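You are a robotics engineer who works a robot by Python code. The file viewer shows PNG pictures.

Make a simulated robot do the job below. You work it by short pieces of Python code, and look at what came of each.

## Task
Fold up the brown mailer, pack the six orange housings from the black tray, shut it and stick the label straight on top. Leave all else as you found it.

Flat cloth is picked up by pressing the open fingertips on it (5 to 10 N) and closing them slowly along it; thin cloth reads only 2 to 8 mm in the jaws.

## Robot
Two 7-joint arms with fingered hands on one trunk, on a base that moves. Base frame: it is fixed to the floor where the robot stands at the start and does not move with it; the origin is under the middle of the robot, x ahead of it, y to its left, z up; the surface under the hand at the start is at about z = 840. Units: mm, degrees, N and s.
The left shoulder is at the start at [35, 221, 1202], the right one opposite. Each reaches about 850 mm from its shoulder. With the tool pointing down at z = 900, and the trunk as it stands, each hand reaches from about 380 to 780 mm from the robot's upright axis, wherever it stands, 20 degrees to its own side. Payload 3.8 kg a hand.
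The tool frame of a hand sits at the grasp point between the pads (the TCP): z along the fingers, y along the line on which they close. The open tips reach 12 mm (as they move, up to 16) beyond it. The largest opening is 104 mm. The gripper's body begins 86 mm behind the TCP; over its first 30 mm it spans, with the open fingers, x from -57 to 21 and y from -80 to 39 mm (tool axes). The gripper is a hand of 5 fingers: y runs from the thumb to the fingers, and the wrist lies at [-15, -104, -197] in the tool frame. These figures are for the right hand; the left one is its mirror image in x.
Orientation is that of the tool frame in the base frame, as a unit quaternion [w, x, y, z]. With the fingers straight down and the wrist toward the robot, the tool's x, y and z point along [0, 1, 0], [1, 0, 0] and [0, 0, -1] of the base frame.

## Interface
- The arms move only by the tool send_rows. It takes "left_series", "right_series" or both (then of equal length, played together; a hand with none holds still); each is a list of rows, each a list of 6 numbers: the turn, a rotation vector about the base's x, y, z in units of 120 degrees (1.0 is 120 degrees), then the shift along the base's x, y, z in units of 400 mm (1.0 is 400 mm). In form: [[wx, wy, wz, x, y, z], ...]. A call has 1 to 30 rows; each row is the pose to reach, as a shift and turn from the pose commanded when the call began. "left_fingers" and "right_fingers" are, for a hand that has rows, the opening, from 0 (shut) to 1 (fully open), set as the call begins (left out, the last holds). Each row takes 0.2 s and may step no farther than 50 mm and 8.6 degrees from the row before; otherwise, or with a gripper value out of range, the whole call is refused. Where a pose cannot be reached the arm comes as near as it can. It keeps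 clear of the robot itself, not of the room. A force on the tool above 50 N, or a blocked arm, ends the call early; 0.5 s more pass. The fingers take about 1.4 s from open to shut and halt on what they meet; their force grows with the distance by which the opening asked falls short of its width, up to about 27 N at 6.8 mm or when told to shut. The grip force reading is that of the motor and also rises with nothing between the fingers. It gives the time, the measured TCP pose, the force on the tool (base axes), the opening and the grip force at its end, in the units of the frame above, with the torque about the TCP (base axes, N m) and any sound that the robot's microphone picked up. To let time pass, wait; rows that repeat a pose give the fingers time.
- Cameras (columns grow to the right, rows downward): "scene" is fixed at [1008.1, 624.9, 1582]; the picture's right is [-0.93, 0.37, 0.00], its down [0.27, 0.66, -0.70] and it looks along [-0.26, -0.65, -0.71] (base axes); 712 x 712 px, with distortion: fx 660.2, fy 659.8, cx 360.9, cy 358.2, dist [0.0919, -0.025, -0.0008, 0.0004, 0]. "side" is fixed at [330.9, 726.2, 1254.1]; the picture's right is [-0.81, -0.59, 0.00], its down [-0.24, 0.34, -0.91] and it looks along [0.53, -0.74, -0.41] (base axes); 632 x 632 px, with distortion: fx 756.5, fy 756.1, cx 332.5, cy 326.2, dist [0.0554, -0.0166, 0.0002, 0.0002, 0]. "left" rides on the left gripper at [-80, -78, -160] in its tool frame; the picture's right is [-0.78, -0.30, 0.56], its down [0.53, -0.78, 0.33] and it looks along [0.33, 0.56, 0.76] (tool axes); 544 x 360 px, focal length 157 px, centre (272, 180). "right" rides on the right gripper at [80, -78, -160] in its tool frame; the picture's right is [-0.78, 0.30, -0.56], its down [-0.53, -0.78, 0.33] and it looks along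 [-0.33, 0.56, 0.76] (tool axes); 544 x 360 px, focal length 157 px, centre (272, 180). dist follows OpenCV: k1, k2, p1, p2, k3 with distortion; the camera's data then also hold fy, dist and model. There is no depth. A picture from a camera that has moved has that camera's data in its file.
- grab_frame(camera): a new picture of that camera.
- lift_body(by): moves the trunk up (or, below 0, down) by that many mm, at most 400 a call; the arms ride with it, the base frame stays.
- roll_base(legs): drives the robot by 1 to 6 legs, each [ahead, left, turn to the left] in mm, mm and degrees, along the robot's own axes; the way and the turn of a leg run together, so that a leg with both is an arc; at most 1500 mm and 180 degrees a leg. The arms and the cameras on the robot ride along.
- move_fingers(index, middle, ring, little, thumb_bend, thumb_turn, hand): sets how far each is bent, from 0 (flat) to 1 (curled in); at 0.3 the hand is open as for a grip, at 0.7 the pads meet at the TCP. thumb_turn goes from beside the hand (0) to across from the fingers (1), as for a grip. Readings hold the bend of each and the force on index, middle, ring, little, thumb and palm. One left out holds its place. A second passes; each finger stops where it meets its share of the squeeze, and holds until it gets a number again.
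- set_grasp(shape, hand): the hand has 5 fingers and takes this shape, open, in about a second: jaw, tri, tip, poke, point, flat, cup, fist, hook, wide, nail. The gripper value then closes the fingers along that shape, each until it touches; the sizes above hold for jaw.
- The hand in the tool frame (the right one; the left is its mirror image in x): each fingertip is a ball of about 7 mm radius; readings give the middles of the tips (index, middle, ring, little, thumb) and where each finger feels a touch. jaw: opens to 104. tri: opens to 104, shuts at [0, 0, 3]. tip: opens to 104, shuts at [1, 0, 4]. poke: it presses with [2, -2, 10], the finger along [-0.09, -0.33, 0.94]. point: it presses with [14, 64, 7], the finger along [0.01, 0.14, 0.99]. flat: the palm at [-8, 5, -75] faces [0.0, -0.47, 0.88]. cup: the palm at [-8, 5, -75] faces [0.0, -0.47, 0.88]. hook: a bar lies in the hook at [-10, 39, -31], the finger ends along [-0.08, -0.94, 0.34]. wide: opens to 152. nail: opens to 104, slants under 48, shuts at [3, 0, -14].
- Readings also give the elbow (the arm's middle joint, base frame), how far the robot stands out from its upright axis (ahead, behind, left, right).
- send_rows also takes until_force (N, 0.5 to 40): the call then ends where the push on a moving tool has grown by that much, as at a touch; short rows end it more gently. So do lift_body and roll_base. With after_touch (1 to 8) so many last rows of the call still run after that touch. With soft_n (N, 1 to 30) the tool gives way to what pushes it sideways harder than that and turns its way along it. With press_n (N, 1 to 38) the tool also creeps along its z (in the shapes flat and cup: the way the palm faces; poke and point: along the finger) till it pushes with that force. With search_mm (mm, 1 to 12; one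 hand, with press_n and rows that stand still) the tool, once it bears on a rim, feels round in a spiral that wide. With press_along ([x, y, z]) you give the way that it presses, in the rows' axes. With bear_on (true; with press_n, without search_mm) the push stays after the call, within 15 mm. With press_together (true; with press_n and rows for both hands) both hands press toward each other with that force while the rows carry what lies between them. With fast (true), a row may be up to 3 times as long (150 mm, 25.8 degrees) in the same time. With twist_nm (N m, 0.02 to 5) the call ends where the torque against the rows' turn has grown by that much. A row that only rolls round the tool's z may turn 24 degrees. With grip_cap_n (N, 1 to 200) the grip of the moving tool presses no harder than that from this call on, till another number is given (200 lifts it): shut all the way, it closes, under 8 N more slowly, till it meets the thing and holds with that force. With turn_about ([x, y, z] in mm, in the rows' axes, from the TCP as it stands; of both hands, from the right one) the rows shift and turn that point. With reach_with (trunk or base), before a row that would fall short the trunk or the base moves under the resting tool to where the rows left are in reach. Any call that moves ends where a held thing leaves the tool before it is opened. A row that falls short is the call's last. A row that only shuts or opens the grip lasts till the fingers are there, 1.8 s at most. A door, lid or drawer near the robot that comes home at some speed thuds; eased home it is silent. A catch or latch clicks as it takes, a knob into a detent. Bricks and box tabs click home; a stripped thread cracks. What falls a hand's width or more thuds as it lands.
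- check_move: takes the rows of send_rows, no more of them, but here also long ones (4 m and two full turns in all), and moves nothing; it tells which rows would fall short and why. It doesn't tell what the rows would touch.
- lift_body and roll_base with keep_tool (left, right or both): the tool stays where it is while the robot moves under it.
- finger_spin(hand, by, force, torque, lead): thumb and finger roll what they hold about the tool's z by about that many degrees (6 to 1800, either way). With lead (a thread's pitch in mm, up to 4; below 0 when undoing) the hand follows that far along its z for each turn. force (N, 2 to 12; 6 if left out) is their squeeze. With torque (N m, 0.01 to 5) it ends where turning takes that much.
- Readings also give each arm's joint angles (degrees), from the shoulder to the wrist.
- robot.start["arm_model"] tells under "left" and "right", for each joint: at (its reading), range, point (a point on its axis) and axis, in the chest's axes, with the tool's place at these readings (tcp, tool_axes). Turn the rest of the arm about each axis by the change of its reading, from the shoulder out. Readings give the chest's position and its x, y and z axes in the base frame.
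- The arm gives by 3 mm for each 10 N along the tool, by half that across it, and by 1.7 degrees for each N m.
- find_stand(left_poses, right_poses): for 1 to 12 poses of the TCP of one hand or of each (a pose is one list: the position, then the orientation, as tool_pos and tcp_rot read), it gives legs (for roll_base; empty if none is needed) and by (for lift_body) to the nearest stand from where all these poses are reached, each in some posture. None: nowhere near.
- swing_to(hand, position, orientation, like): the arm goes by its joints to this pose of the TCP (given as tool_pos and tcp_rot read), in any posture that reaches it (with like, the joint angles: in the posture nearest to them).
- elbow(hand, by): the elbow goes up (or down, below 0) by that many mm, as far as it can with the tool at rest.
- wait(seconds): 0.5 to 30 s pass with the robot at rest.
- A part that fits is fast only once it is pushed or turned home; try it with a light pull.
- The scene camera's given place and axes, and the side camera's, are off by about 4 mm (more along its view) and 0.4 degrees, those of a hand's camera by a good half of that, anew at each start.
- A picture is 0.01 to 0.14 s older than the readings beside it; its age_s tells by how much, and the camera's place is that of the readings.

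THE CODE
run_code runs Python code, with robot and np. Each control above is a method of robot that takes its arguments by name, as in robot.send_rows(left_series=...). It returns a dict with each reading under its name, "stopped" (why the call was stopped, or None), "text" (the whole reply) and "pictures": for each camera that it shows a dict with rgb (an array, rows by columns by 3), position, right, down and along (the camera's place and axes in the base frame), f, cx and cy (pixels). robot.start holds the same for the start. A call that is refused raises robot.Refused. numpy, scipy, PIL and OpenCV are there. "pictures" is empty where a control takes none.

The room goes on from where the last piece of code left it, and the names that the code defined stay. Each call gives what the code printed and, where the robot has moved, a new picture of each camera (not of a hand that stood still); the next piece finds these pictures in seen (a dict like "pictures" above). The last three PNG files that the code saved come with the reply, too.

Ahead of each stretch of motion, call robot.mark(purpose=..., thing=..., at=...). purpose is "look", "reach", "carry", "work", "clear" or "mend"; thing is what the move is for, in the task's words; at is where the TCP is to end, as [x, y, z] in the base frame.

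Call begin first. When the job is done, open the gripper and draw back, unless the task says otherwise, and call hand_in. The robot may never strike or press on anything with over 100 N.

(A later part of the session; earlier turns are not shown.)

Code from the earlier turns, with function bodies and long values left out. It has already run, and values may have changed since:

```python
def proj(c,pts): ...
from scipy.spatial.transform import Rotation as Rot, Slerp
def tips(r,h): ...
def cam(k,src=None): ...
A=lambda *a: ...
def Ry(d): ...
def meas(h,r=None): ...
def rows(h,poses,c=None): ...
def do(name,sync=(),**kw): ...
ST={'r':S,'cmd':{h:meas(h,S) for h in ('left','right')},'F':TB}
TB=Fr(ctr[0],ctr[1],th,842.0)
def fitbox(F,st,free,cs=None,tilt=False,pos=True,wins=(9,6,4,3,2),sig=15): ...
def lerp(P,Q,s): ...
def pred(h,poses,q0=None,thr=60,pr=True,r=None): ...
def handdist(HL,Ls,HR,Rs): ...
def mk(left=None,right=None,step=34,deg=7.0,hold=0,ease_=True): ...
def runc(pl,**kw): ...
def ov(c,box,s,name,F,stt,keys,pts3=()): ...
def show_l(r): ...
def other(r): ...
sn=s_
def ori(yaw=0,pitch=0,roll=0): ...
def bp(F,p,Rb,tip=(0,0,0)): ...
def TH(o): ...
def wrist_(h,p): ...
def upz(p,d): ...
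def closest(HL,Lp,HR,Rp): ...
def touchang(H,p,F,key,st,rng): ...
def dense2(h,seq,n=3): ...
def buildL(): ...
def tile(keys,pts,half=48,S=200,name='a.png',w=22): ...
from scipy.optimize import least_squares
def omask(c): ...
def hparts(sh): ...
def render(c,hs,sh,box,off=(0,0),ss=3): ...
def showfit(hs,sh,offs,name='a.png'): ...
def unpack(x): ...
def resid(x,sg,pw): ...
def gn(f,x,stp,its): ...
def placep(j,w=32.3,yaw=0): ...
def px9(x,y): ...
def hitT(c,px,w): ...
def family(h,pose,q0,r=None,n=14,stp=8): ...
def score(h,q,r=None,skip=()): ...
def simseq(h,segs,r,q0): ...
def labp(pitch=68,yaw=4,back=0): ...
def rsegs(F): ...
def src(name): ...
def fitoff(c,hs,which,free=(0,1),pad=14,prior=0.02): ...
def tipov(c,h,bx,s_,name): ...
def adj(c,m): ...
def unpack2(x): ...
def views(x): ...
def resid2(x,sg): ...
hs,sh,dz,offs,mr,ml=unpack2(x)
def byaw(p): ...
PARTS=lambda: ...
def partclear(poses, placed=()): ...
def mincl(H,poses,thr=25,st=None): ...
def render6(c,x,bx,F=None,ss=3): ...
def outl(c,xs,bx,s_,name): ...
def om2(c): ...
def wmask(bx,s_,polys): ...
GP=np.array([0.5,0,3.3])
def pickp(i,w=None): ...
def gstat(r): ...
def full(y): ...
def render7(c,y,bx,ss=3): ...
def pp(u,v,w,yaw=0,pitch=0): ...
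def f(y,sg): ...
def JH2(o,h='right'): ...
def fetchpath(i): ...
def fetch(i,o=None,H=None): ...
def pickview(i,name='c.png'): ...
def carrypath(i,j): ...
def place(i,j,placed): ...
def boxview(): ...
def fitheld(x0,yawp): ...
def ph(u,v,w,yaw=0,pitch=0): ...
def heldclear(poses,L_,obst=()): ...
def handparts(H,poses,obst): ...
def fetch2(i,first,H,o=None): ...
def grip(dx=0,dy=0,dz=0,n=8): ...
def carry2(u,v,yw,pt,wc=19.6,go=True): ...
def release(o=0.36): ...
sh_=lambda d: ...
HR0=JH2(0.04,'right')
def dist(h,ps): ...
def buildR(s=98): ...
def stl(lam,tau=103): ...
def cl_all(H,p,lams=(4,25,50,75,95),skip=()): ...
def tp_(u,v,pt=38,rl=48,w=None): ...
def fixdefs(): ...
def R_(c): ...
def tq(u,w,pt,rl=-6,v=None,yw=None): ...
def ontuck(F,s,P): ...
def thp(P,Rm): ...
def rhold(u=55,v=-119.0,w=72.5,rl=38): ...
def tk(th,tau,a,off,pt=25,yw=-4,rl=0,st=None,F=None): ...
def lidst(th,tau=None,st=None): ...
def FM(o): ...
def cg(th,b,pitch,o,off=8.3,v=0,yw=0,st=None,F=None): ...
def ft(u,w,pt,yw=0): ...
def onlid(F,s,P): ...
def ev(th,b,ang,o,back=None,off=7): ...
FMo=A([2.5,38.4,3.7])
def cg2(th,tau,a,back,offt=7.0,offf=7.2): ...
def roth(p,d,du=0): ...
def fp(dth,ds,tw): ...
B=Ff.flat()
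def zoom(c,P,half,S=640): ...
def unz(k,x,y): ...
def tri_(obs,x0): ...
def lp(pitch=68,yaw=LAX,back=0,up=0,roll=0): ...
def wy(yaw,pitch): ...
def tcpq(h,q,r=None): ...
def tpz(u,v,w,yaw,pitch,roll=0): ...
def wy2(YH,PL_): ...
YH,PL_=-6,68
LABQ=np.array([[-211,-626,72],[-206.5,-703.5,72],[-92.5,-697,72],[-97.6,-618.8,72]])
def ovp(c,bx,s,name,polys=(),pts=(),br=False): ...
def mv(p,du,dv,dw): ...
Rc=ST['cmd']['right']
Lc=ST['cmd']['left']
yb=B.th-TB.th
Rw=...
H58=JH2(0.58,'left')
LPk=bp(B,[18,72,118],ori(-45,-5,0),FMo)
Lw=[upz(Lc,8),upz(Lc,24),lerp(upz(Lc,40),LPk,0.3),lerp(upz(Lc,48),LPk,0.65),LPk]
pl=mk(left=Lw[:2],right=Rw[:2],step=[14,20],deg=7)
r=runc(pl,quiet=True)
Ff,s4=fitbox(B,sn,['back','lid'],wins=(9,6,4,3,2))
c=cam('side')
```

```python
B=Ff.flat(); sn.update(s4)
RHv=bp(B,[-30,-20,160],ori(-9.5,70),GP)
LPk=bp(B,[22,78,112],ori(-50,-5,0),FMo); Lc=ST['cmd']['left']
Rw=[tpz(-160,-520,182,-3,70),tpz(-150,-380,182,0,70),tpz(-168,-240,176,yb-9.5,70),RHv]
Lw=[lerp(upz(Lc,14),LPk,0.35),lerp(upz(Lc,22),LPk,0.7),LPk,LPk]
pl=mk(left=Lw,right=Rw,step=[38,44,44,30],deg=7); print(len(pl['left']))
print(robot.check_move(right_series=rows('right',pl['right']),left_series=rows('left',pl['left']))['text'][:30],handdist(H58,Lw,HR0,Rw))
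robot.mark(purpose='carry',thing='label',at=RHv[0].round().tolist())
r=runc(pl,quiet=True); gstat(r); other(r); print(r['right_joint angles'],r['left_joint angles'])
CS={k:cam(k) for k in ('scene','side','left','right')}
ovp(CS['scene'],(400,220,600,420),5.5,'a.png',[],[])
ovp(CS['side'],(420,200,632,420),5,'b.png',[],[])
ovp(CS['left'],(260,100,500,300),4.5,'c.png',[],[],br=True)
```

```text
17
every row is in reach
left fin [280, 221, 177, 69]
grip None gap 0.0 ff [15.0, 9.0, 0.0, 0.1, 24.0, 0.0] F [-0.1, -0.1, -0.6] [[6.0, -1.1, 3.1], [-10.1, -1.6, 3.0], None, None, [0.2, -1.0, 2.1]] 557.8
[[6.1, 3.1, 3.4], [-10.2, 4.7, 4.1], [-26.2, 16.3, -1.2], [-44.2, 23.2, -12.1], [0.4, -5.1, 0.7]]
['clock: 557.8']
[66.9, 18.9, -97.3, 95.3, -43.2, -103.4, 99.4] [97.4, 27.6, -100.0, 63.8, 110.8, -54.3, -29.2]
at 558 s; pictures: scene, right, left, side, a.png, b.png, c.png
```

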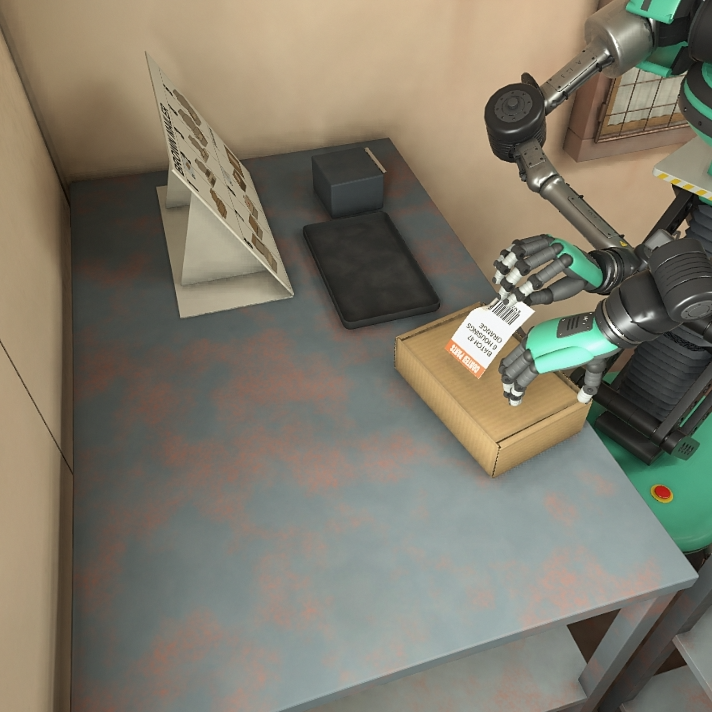

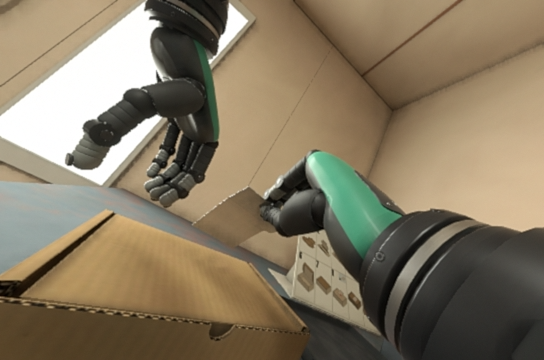

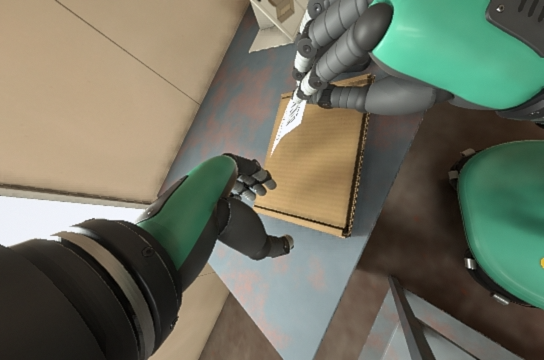

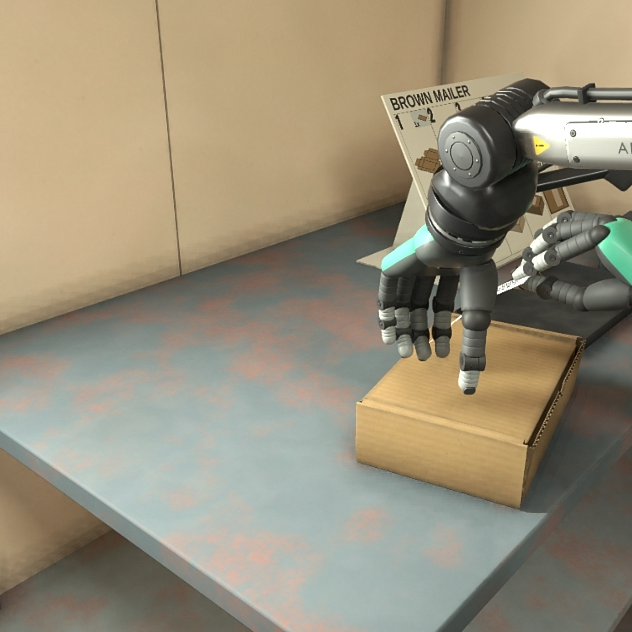

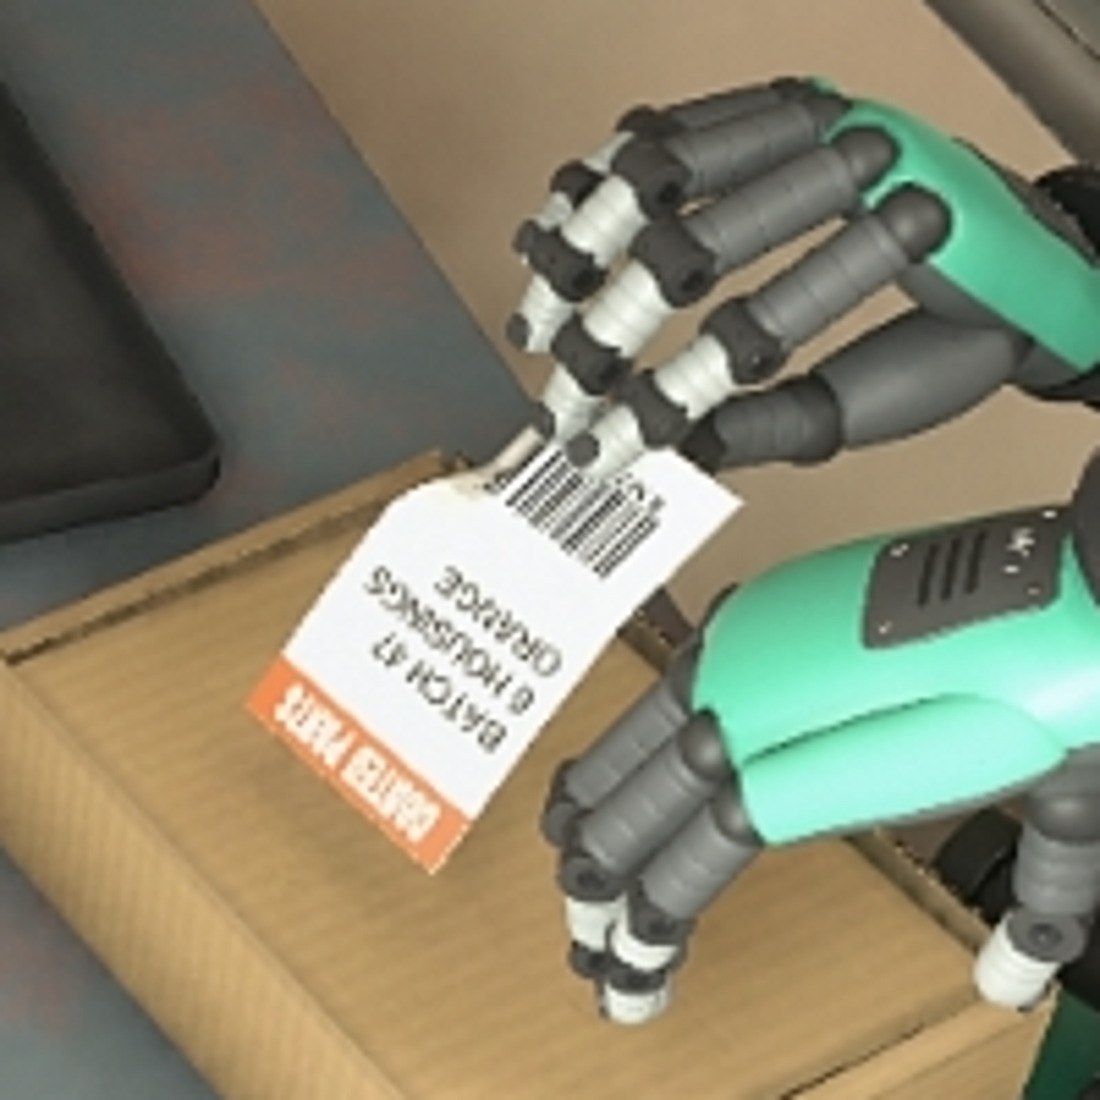

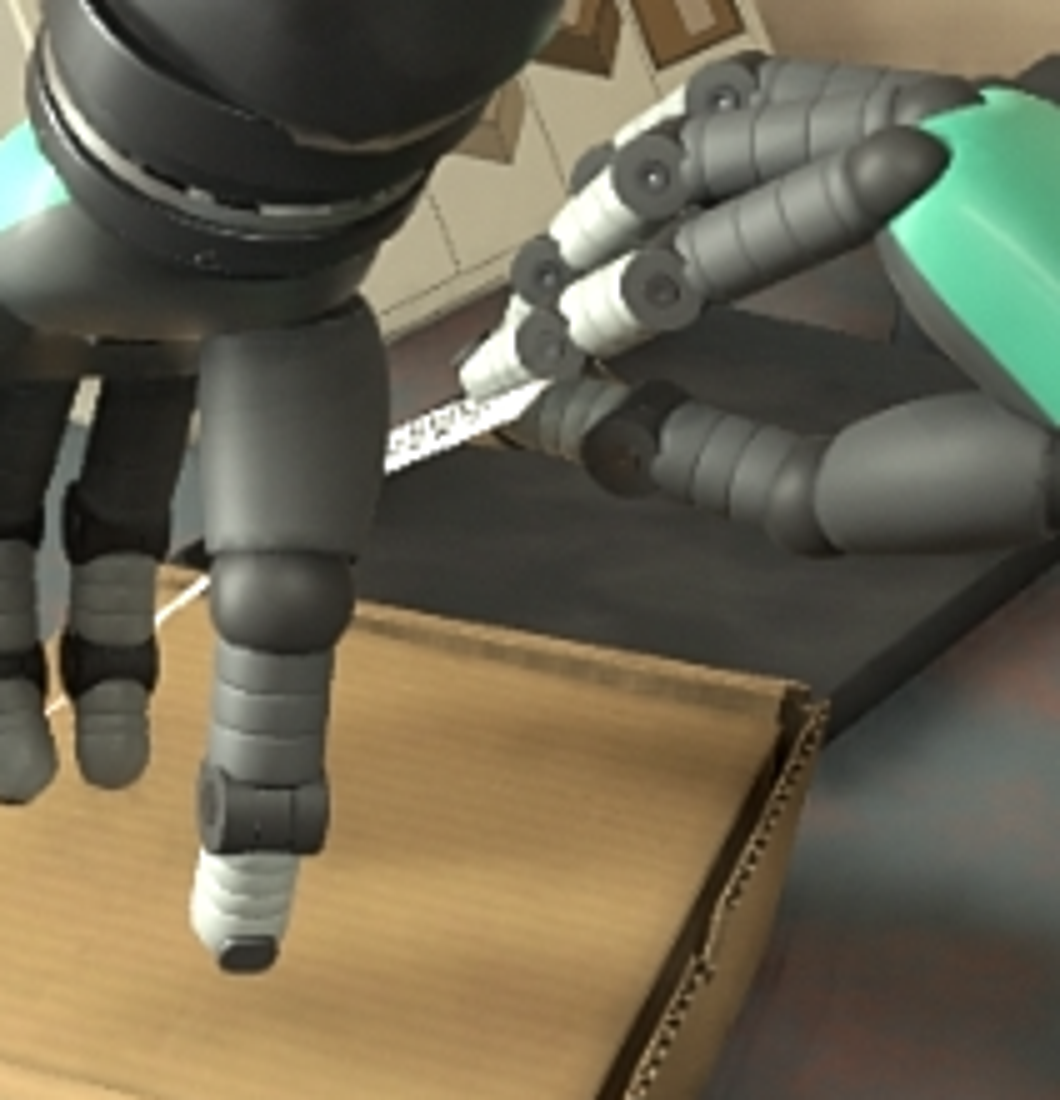

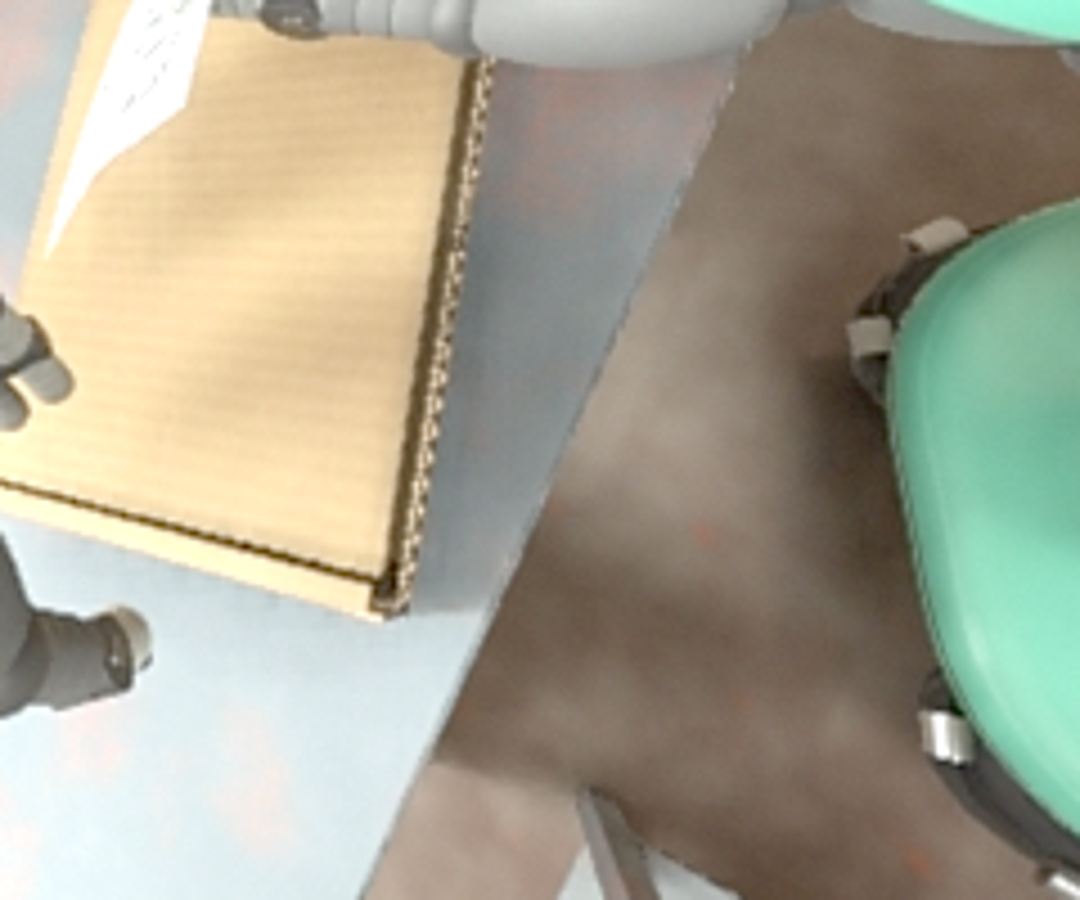

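```python
ovp(CS['right'],(180,175,290,255),10,'c.png',[],[])
ovp(CS['left'],(255,80,345,170),11,'d.png',[],[])
ovp(CS['scene'],(435,290,545,385),10,'a.png',[],[])
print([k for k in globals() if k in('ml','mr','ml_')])
```

```text
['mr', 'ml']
at 558 s; pictures: c.png, d.png, a.png
```

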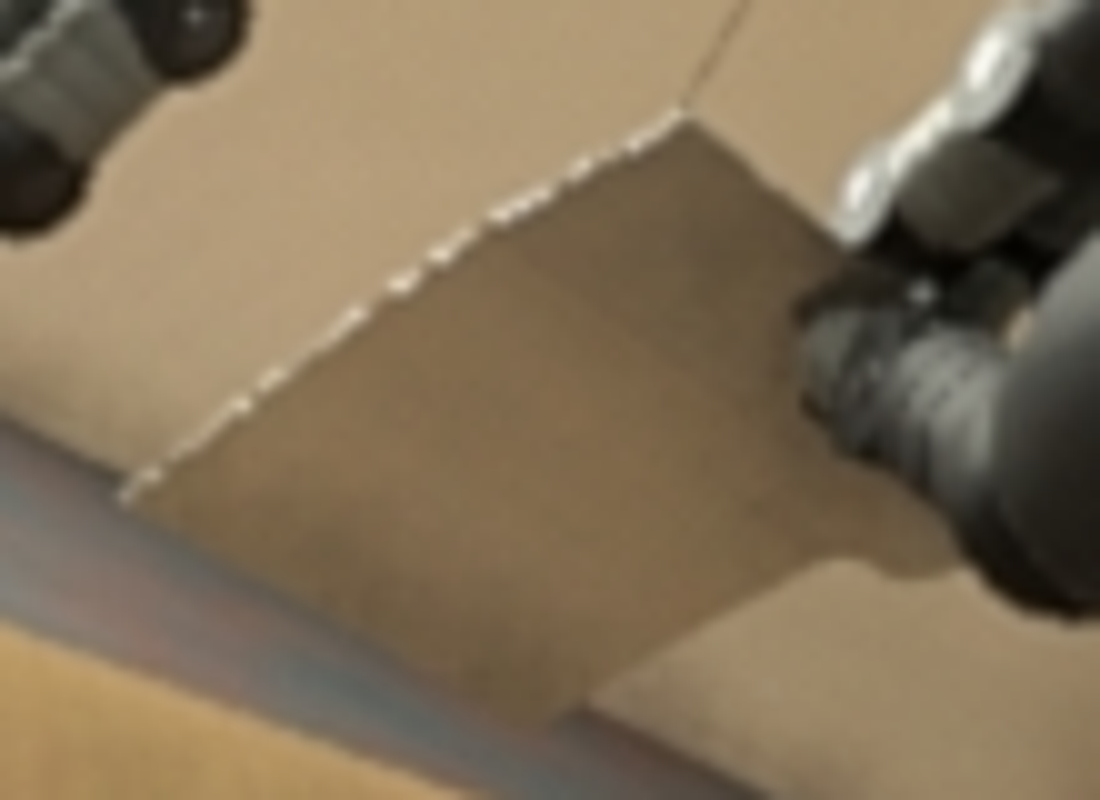

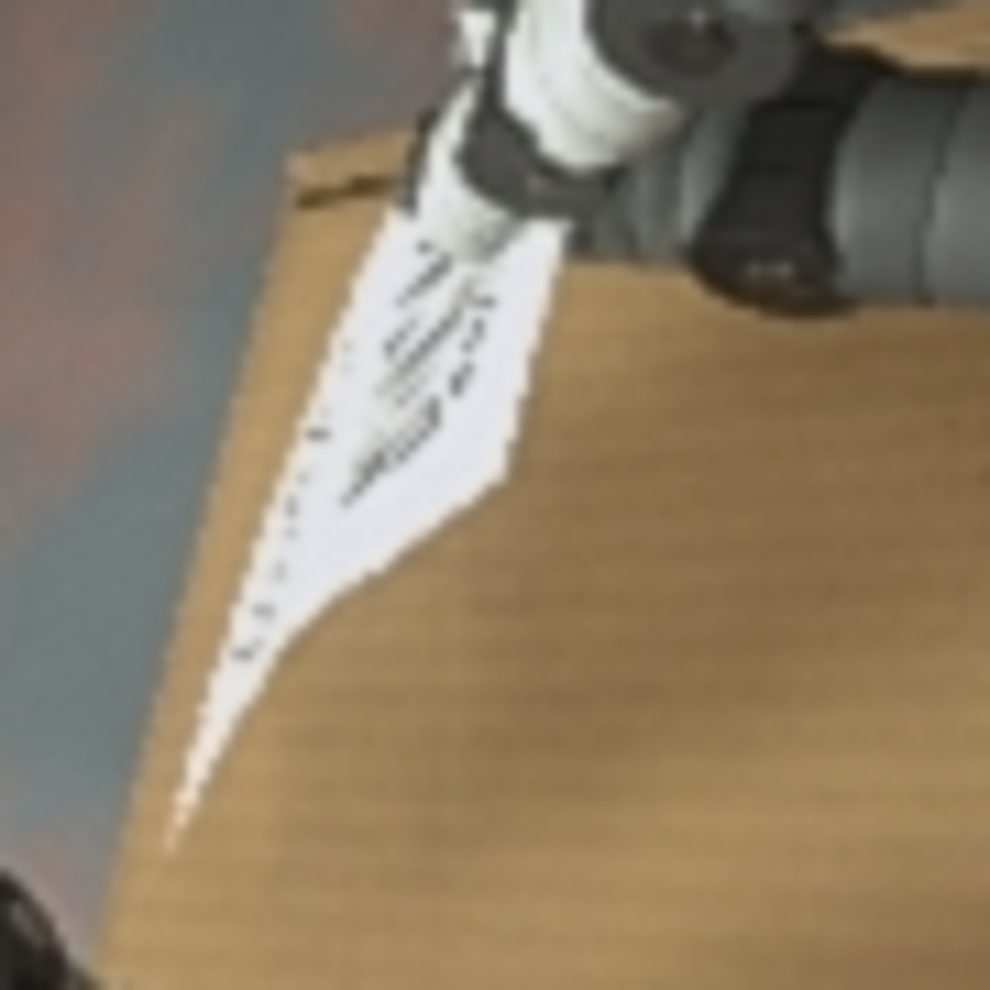

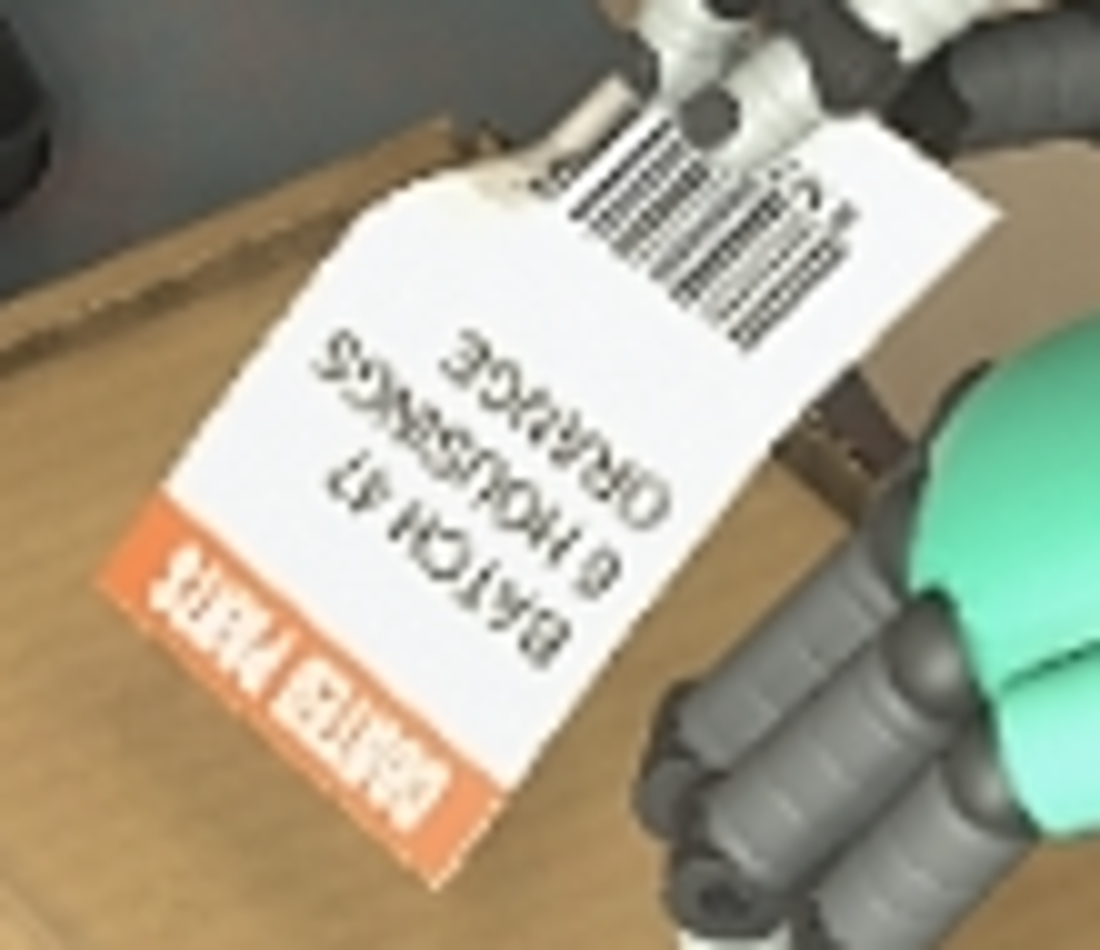

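```python
import inspect
for n in ['mk','run','runc','must','do','bp','ori','meas','truecmd','tips','adj','proj','hitT','ovp','show','cam','pred','dist','handdist','onlid','JH2','bright','lerp']:
    try:
        print('#',n); print(src(n))
    except Exception as e:
        print(n,'ERR',e)
```

```text
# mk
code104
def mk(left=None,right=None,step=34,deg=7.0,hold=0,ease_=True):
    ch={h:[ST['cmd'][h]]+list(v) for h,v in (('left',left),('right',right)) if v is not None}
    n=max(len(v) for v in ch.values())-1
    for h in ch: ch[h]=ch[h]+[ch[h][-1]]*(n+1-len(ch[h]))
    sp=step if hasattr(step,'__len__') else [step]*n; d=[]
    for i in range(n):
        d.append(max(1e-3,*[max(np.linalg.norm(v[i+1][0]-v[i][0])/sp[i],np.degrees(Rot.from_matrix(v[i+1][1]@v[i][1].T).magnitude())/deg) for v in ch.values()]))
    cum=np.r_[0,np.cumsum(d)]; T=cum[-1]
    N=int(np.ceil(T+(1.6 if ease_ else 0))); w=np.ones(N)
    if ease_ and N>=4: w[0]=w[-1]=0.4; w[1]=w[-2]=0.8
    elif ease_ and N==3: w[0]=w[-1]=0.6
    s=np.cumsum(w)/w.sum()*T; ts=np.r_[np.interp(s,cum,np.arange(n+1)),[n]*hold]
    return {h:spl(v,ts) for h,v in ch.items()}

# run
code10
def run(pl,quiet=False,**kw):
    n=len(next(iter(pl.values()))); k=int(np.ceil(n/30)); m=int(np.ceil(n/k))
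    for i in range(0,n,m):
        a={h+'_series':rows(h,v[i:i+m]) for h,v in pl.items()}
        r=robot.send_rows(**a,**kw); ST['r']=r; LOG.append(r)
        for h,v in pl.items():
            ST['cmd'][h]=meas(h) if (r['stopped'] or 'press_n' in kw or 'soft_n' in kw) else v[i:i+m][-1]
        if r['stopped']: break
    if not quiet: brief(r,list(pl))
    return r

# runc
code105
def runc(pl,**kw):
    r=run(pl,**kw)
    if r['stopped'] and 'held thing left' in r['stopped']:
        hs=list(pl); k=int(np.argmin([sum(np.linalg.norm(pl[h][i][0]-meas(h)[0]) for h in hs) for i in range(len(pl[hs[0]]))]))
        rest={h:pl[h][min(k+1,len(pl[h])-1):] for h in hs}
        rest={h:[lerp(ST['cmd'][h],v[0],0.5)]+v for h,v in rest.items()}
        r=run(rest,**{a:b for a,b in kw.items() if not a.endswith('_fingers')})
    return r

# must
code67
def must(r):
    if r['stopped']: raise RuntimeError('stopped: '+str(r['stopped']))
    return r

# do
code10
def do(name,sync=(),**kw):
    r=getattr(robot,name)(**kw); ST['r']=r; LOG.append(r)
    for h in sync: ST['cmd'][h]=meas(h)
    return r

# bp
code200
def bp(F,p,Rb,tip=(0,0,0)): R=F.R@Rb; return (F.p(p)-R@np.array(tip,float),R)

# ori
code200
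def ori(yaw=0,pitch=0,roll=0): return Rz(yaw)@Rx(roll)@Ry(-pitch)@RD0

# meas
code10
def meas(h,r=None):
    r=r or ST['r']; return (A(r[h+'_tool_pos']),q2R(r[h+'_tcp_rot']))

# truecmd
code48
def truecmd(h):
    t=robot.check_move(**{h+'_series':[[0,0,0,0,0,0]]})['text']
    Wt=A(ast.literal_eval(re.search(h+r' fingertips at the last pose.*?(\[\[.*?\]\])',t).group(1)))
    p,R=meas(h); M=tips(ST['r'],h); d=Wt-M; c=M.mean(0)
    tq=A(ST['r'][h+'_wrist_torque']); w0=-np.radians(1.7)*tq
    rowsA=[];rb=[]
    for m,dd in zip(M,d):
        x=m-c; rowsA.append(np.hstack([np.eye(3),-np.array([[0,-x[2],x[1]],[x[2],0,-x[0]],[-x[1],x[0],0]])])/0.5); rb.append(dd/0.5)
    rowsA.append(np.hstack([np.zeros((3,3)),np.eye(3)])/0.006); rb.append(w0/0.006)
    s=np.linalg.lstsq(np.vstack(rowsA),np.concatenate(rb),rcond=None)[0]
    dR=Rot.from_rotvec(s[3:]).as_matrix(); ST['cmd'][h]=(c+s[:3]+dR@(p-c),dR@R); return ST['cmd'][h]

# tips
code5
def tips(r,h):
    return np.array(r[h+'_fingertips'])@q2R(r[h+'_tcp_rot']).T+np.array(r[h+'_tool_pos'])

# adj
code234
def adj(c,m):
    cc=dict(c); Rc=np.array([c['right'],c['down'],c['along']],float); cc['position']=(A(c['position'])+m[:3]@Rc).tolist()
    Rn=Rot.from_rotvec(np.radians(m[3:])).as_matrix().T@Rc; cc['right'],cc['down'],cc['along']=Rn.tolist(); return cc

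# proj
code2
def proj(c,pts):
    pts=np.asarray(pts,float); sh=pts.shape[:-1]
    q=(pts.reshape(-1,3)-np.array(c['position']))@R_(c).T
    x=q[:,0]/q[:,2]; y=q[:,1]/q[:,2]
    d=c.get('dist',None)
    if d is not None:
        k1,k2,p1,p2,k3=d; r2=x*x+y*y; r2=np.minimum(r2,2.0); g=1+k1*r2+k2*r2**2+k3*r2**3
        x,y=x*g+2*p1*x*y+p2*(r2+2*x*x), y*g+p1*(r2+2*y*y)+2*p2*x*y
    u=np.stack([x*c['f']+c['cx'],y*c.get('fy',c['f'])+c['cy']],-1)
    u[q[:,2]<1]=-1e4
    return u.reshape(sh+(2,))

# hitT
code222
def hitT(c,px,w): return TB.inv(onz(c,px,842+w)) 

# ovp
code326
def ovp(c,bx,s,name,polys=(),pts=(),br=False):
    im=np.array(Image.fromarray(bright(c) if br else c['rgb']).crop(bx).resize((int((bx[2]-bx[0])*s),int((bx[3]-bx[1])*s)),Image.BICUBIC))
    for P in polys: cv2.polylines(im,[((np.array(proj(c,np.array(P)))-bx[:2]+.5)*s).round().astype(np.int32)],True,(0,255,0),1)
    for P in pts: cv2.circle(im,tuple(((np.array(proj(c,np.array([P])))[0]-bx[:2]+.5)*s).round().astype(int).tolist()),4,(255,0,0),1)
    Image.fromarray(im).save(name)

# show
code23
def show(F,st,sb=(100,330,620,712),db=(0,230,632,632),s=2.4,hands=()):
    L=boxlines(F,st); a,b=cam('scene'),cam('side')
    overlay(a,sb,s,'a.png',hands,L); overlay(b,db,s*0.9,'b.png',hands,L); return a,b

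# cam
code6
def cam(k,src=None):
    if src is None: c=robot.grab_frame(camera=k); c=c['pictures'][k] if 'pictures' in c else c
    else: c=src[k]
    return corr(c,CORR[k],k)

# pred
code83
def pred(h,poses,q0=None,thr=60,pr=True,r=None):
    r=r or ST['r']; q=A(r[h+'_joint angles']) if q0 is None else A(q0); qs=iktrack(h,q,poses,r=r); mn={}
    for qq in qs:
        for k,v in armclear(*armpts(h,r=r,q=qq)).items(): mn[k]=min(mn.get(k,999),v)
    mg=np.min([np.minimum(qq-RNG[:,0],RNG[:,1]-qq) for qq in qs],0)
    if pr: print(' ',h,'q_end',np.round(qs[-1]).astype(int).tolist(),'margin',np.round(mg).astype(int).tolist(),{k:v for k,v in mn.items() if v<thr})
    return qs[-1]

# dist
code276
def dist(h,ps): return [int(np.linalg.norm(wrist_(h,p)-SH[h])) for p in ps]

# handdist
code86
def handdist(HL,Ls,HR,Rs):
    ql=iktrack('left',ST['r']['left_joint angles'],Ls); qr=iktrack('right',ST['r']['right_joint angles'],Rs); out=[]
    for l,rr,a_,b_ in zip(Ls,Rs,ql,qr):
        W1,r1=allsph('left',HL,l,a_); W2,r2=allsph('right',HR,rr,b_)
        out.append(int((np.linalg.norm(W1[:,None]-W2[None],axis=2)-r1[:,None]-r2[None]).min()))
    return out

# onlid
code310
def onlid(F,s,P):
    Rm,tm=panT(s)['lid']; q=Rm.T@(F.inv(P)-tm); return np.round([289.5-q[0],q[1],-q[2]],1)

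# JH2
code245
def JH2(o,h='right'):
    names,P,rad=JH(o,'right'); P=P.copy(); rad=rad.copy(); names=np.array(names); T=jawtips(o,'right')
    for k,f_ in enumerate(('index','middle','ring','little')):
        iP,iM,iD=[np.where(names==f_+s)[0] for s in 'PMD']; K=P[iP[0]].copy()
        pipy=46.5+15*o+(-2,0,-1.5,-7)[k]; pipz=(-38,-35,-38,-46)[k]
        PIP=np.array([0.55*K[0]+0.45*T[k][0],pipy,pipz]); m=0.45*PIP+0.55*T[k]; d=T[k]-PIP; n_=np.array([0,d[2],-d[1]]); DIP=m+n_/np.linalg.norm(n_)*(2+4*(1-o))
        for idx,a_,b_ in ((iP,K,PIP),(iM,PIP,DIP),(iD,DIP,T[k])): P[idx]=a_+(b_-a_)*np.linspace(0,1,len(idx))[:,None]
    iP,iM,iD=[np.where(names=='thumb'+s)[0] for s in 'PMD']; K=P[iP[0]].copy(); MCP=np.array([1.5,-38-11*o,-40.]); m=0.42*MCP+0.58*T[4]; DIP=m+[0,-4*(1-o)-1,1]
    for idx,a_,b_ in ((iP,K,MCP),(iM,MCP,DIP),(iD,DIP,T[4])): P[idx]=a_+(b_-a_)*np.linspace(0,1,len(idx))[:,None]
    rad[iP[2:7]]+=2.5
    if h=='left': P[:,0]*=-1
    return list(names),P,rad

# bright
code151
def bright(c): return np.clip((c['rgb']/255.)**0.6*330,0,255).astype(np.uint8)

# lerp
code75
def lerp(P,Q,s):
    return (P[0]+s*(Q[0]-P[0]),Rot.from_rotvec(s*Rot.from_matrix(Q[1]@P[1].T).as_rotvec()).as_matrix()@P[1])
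at 558 s; pictures: none, as the robot has not moved
```

```python
CS={'scene':cam('scene'),'side':cam('side'),'left':adj(cam('left'),ml),'right':adj(cam('right'),mr)}
pk=lambda o,s,z:(o[0]+z[0]/s-0.5,o[1]+z[1]/s-0.5)
obs={'FR':[('scene',pk((435,290),10,(95,582))),('right',pk((180,175),10,(540,735)))],
     'FL':[('scene',pk((435,290),10,(437,890))),('right',pk((180,175),10,(118,500))),('left',pk((255,80),11,(168,852)))],
     'NL':[('scene',pk((435,290),10,(1003,213))),('right',pk((180,175),10,(690,112))),('left',pk((255,80),11,(507,478)))]}
def tri(ob,x0=None):
    f=lambda x:np.concatenate([proj(CS[k],B.p(x)[None])[0]-A(p) for k,p in ob])
    s=least_squares(f,A([0,-20,120.]) if x0 is None else x0); return s.x,s.fun
LC={}
for k,ob in obs.items():
    x,e=tri(ob); LC[k]=x; print(k,x.round(1),e.round(1))
print(np.linalg.norm(LC['FR']-LC['FL']),np.linalg.norm(LC['NL']-LC['FL']))
print('tips',[B.inv(t).round(1) for t in tips(ST['r'],'right')])
ovp(CS['scene'],(380,230,620,470),4,'a.png',pts=[B.p(v) for v in LC.values()])
ovp(CS['right'],(130,110,370,330),4,'b.png',pts=[B.p(v) for v in LC.values()],br=True)
ovp(CS['side'],(0,100,632,632),1.7,'c.png',pts=[B.p(v) for v in LC.values()])
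```

```text
FR [ 41.3 -51.2  82.7] [-0.1 -0.7 -0.7  0.2]
FL [43.1 26.  91.2] [-0.7 -0.6 -0.5 -0.5  0.8  0.4]
NL [-40.3  19.4 167.6] [-1.2 -0.1 -1.2 -1.1  1.2 -0.4]
77.68232687458817 113.29381553267986
tips [array([-28.9, -15.2, 161.8]), array([-30.4, -31.5, 163.1]), array([-34. , -47.1, 175.9]), array([-44.7, -63.5, 186.2]), array([-35.2, -20. , 155.1])]
at 558 s; pictures: a.png, b.png, c.png
```

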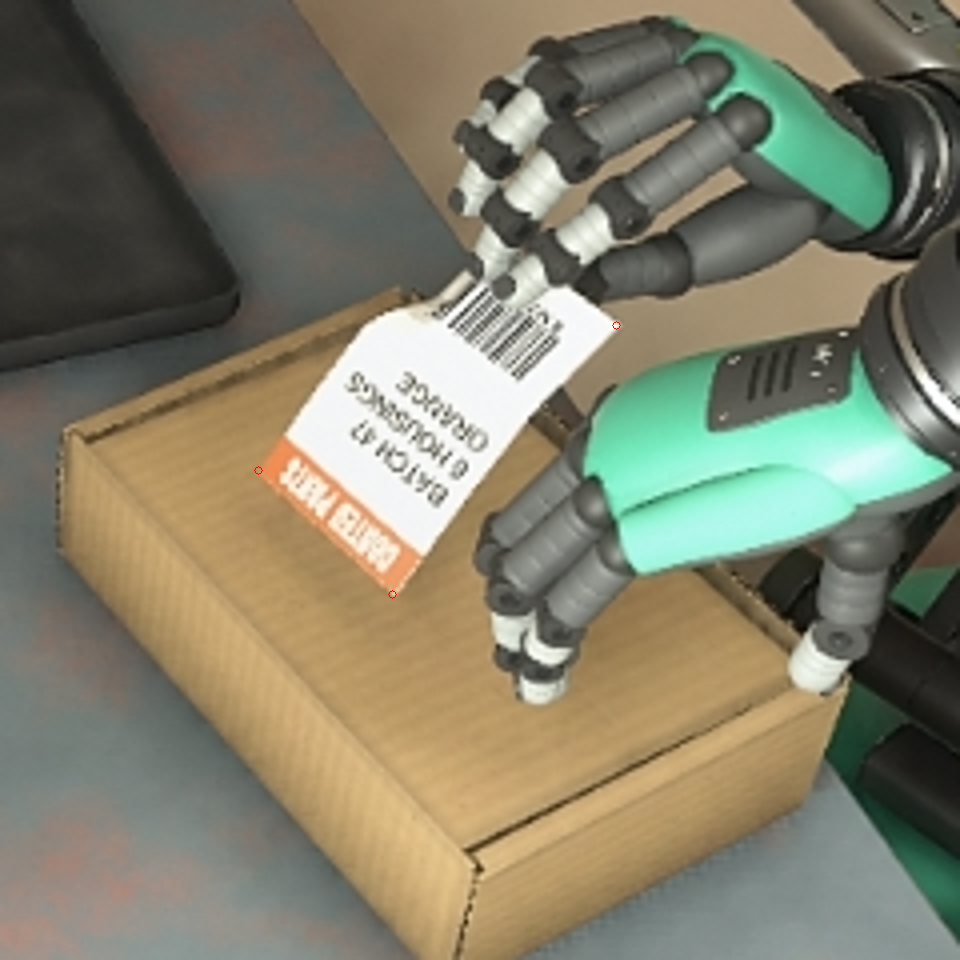

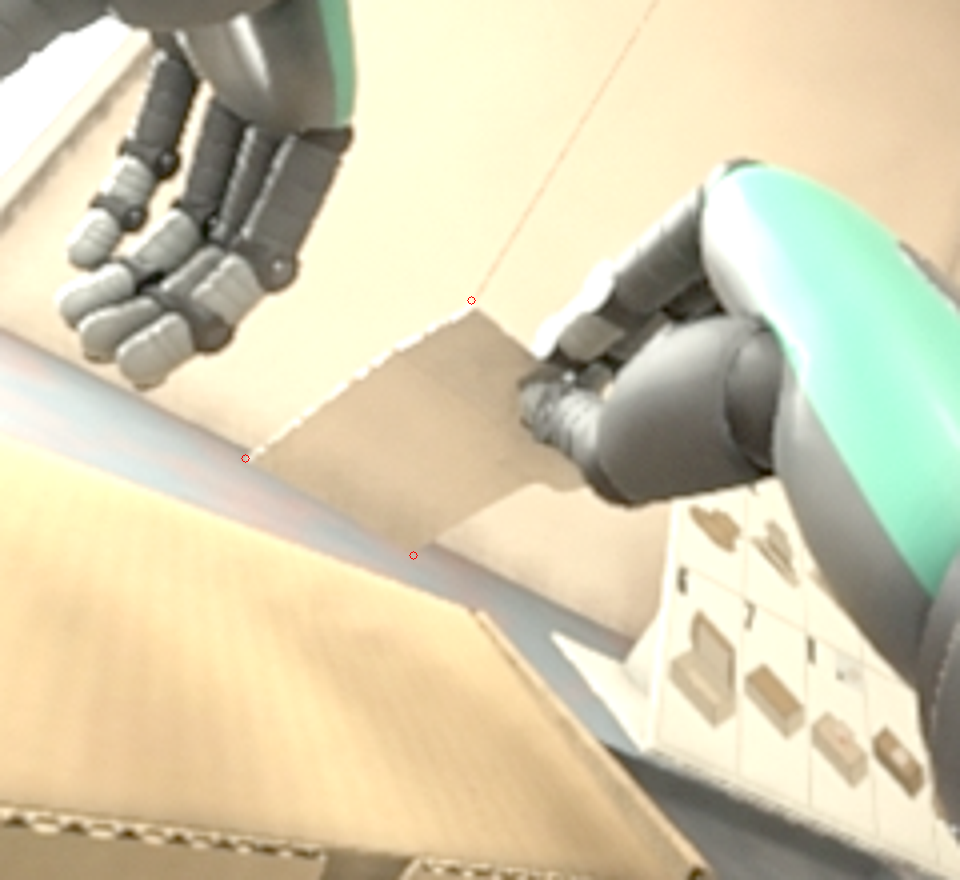

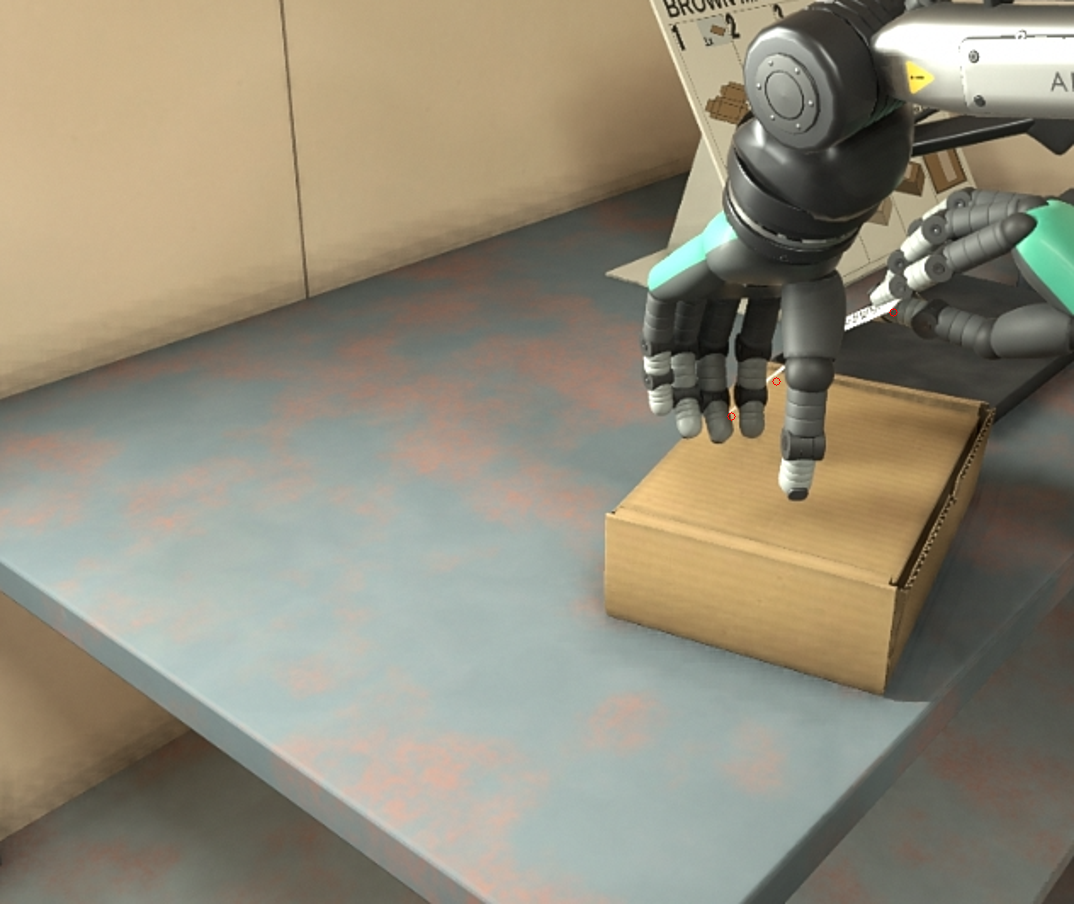

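```python
e1=LC['FL']-LC['NL']; e1/=np.linalg.norm(e1); e2=LC['FL']-LC['FR']; e2/=np.linalg.norm(e2)
print(e1,e2,e1@e2)
ax=np.cross(e2,[0,1,0]); dRb=Rot.from_rotvec(ax/np.linalg.norm(ax)*np.arcsin(np.linalg.norm(ax))).as_matrix()
print('rotvec deg',np.degrees(Rot.from_matrix(dRb).as_rotvec()), dRb@e1)
pin=B.inv(ST['cmd']['right'][0]+ST['cmd']['right'][1]@A(GP)); print('pin',pin)
fm=(LC['FL']+LC['FR'])/2; d=dRb@(fm-pin); print('far mid rel',d,np.linalg.norm(d))
Rb0=dRb@ori(-9.5,70)
for dp in (0,-5,-10):
    Rb=Ry(-dp)@Rb0
    P1=bp(B,A([56,-20,72.])-Ry(-dp)@d,Rb,GP); P2=bp(B,[-40,-20-d[1],94],Rb,GP)
    print(dp,dist('right',[P1,P2])); pred('right',[lerp(ST['cmd']['right'],P1,s) for s in (.3,.6,1)]+[lerp(P1,P2,s) for s in (.3,.6,1)])
r=ST['r']; print({k:v for k,v in r.items() if k.startswith('right') and 'series' not in k})
ovp(CS['side'],(400,230,600,380),5,'a.png',pts=[B.p(v) for v in LC.values()])
ovp(CS['scene'],(440,270,560,390),8,'b.png',pts=[B.p(v) for v in LC.values()])
ovp(CS['left'],(200,50,400,230),5,'c.png',pts=[B.p(v) for v in LC.values()])
```

```text
[ 0.74  0.06 -0.67] [0.02 0.99 0.11] 0.0006559354108958882
rotvec deg [-6.29  0.    1.29] [ 0.74  0.   -0.68]
pin [-30. -20. 160.]
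far mid rel [ 72.12   0.94 -73.52] 102.9932442606384
0 [474, 489]
  right q_end [63, 17, -103, 88, -47, -102, 102] margin [102, 40, 44, 50, 117, 13, 70] {}
-5 [464, 476]
  right q_end [63, 18, -101, 92, -43, -101, 99] margin [101, 41, 46, 49, 121, 13, 73] {}
-10 [458, 465]
  right q_end [64, 20, -99, 95, -38, -99, 97] margin [100, 43, 48, 47, 124, 14, 75] {}
{'right_tool_pos': [573.0, 71.4, 1002.1], 'right_tcp_rot': [0.408, 0.584, 0.577, 0.401], 'right_force': [-0.1, -0.1, -0.6], 'right_wrist_torque': [0.0, 0.05, 0.01], 'right_finger_gap': 0.0, 'right_finger_force': 23.9, 'right_shape': 'fingers', 'right_bend': [0.7, 0.71, 0.64, 0.59, 0.69, 1.0], 'right_finger forces': [15.0, 9.0, 0.0, 0.1, 24.0, 0.0], 'right_fingertips': [[6.1, 3.1, 3.4], [-10.2, 4.7, 4.1], [-26.2, 16.3, -1.2], [-44.2, 23.2, -12.1], [0.4, -5.1, 0.7]], 'right_touch': [[6.0, -1.1, 3.1], [-10.1, -1.6, 3.0], None, None, [0.2, -1.0, 2.1]], 'right_joint angles': [66.9, 18.9, -97.3, 95.3, -43.2, -103.4, 99.4], 'right_elbow': [379.9, -258.2, 1060.5], "right joints allow a turn about the tool's z of": [110.0, -310.0]}
at 558 s; pictures: a.png, b.png, c.png
```

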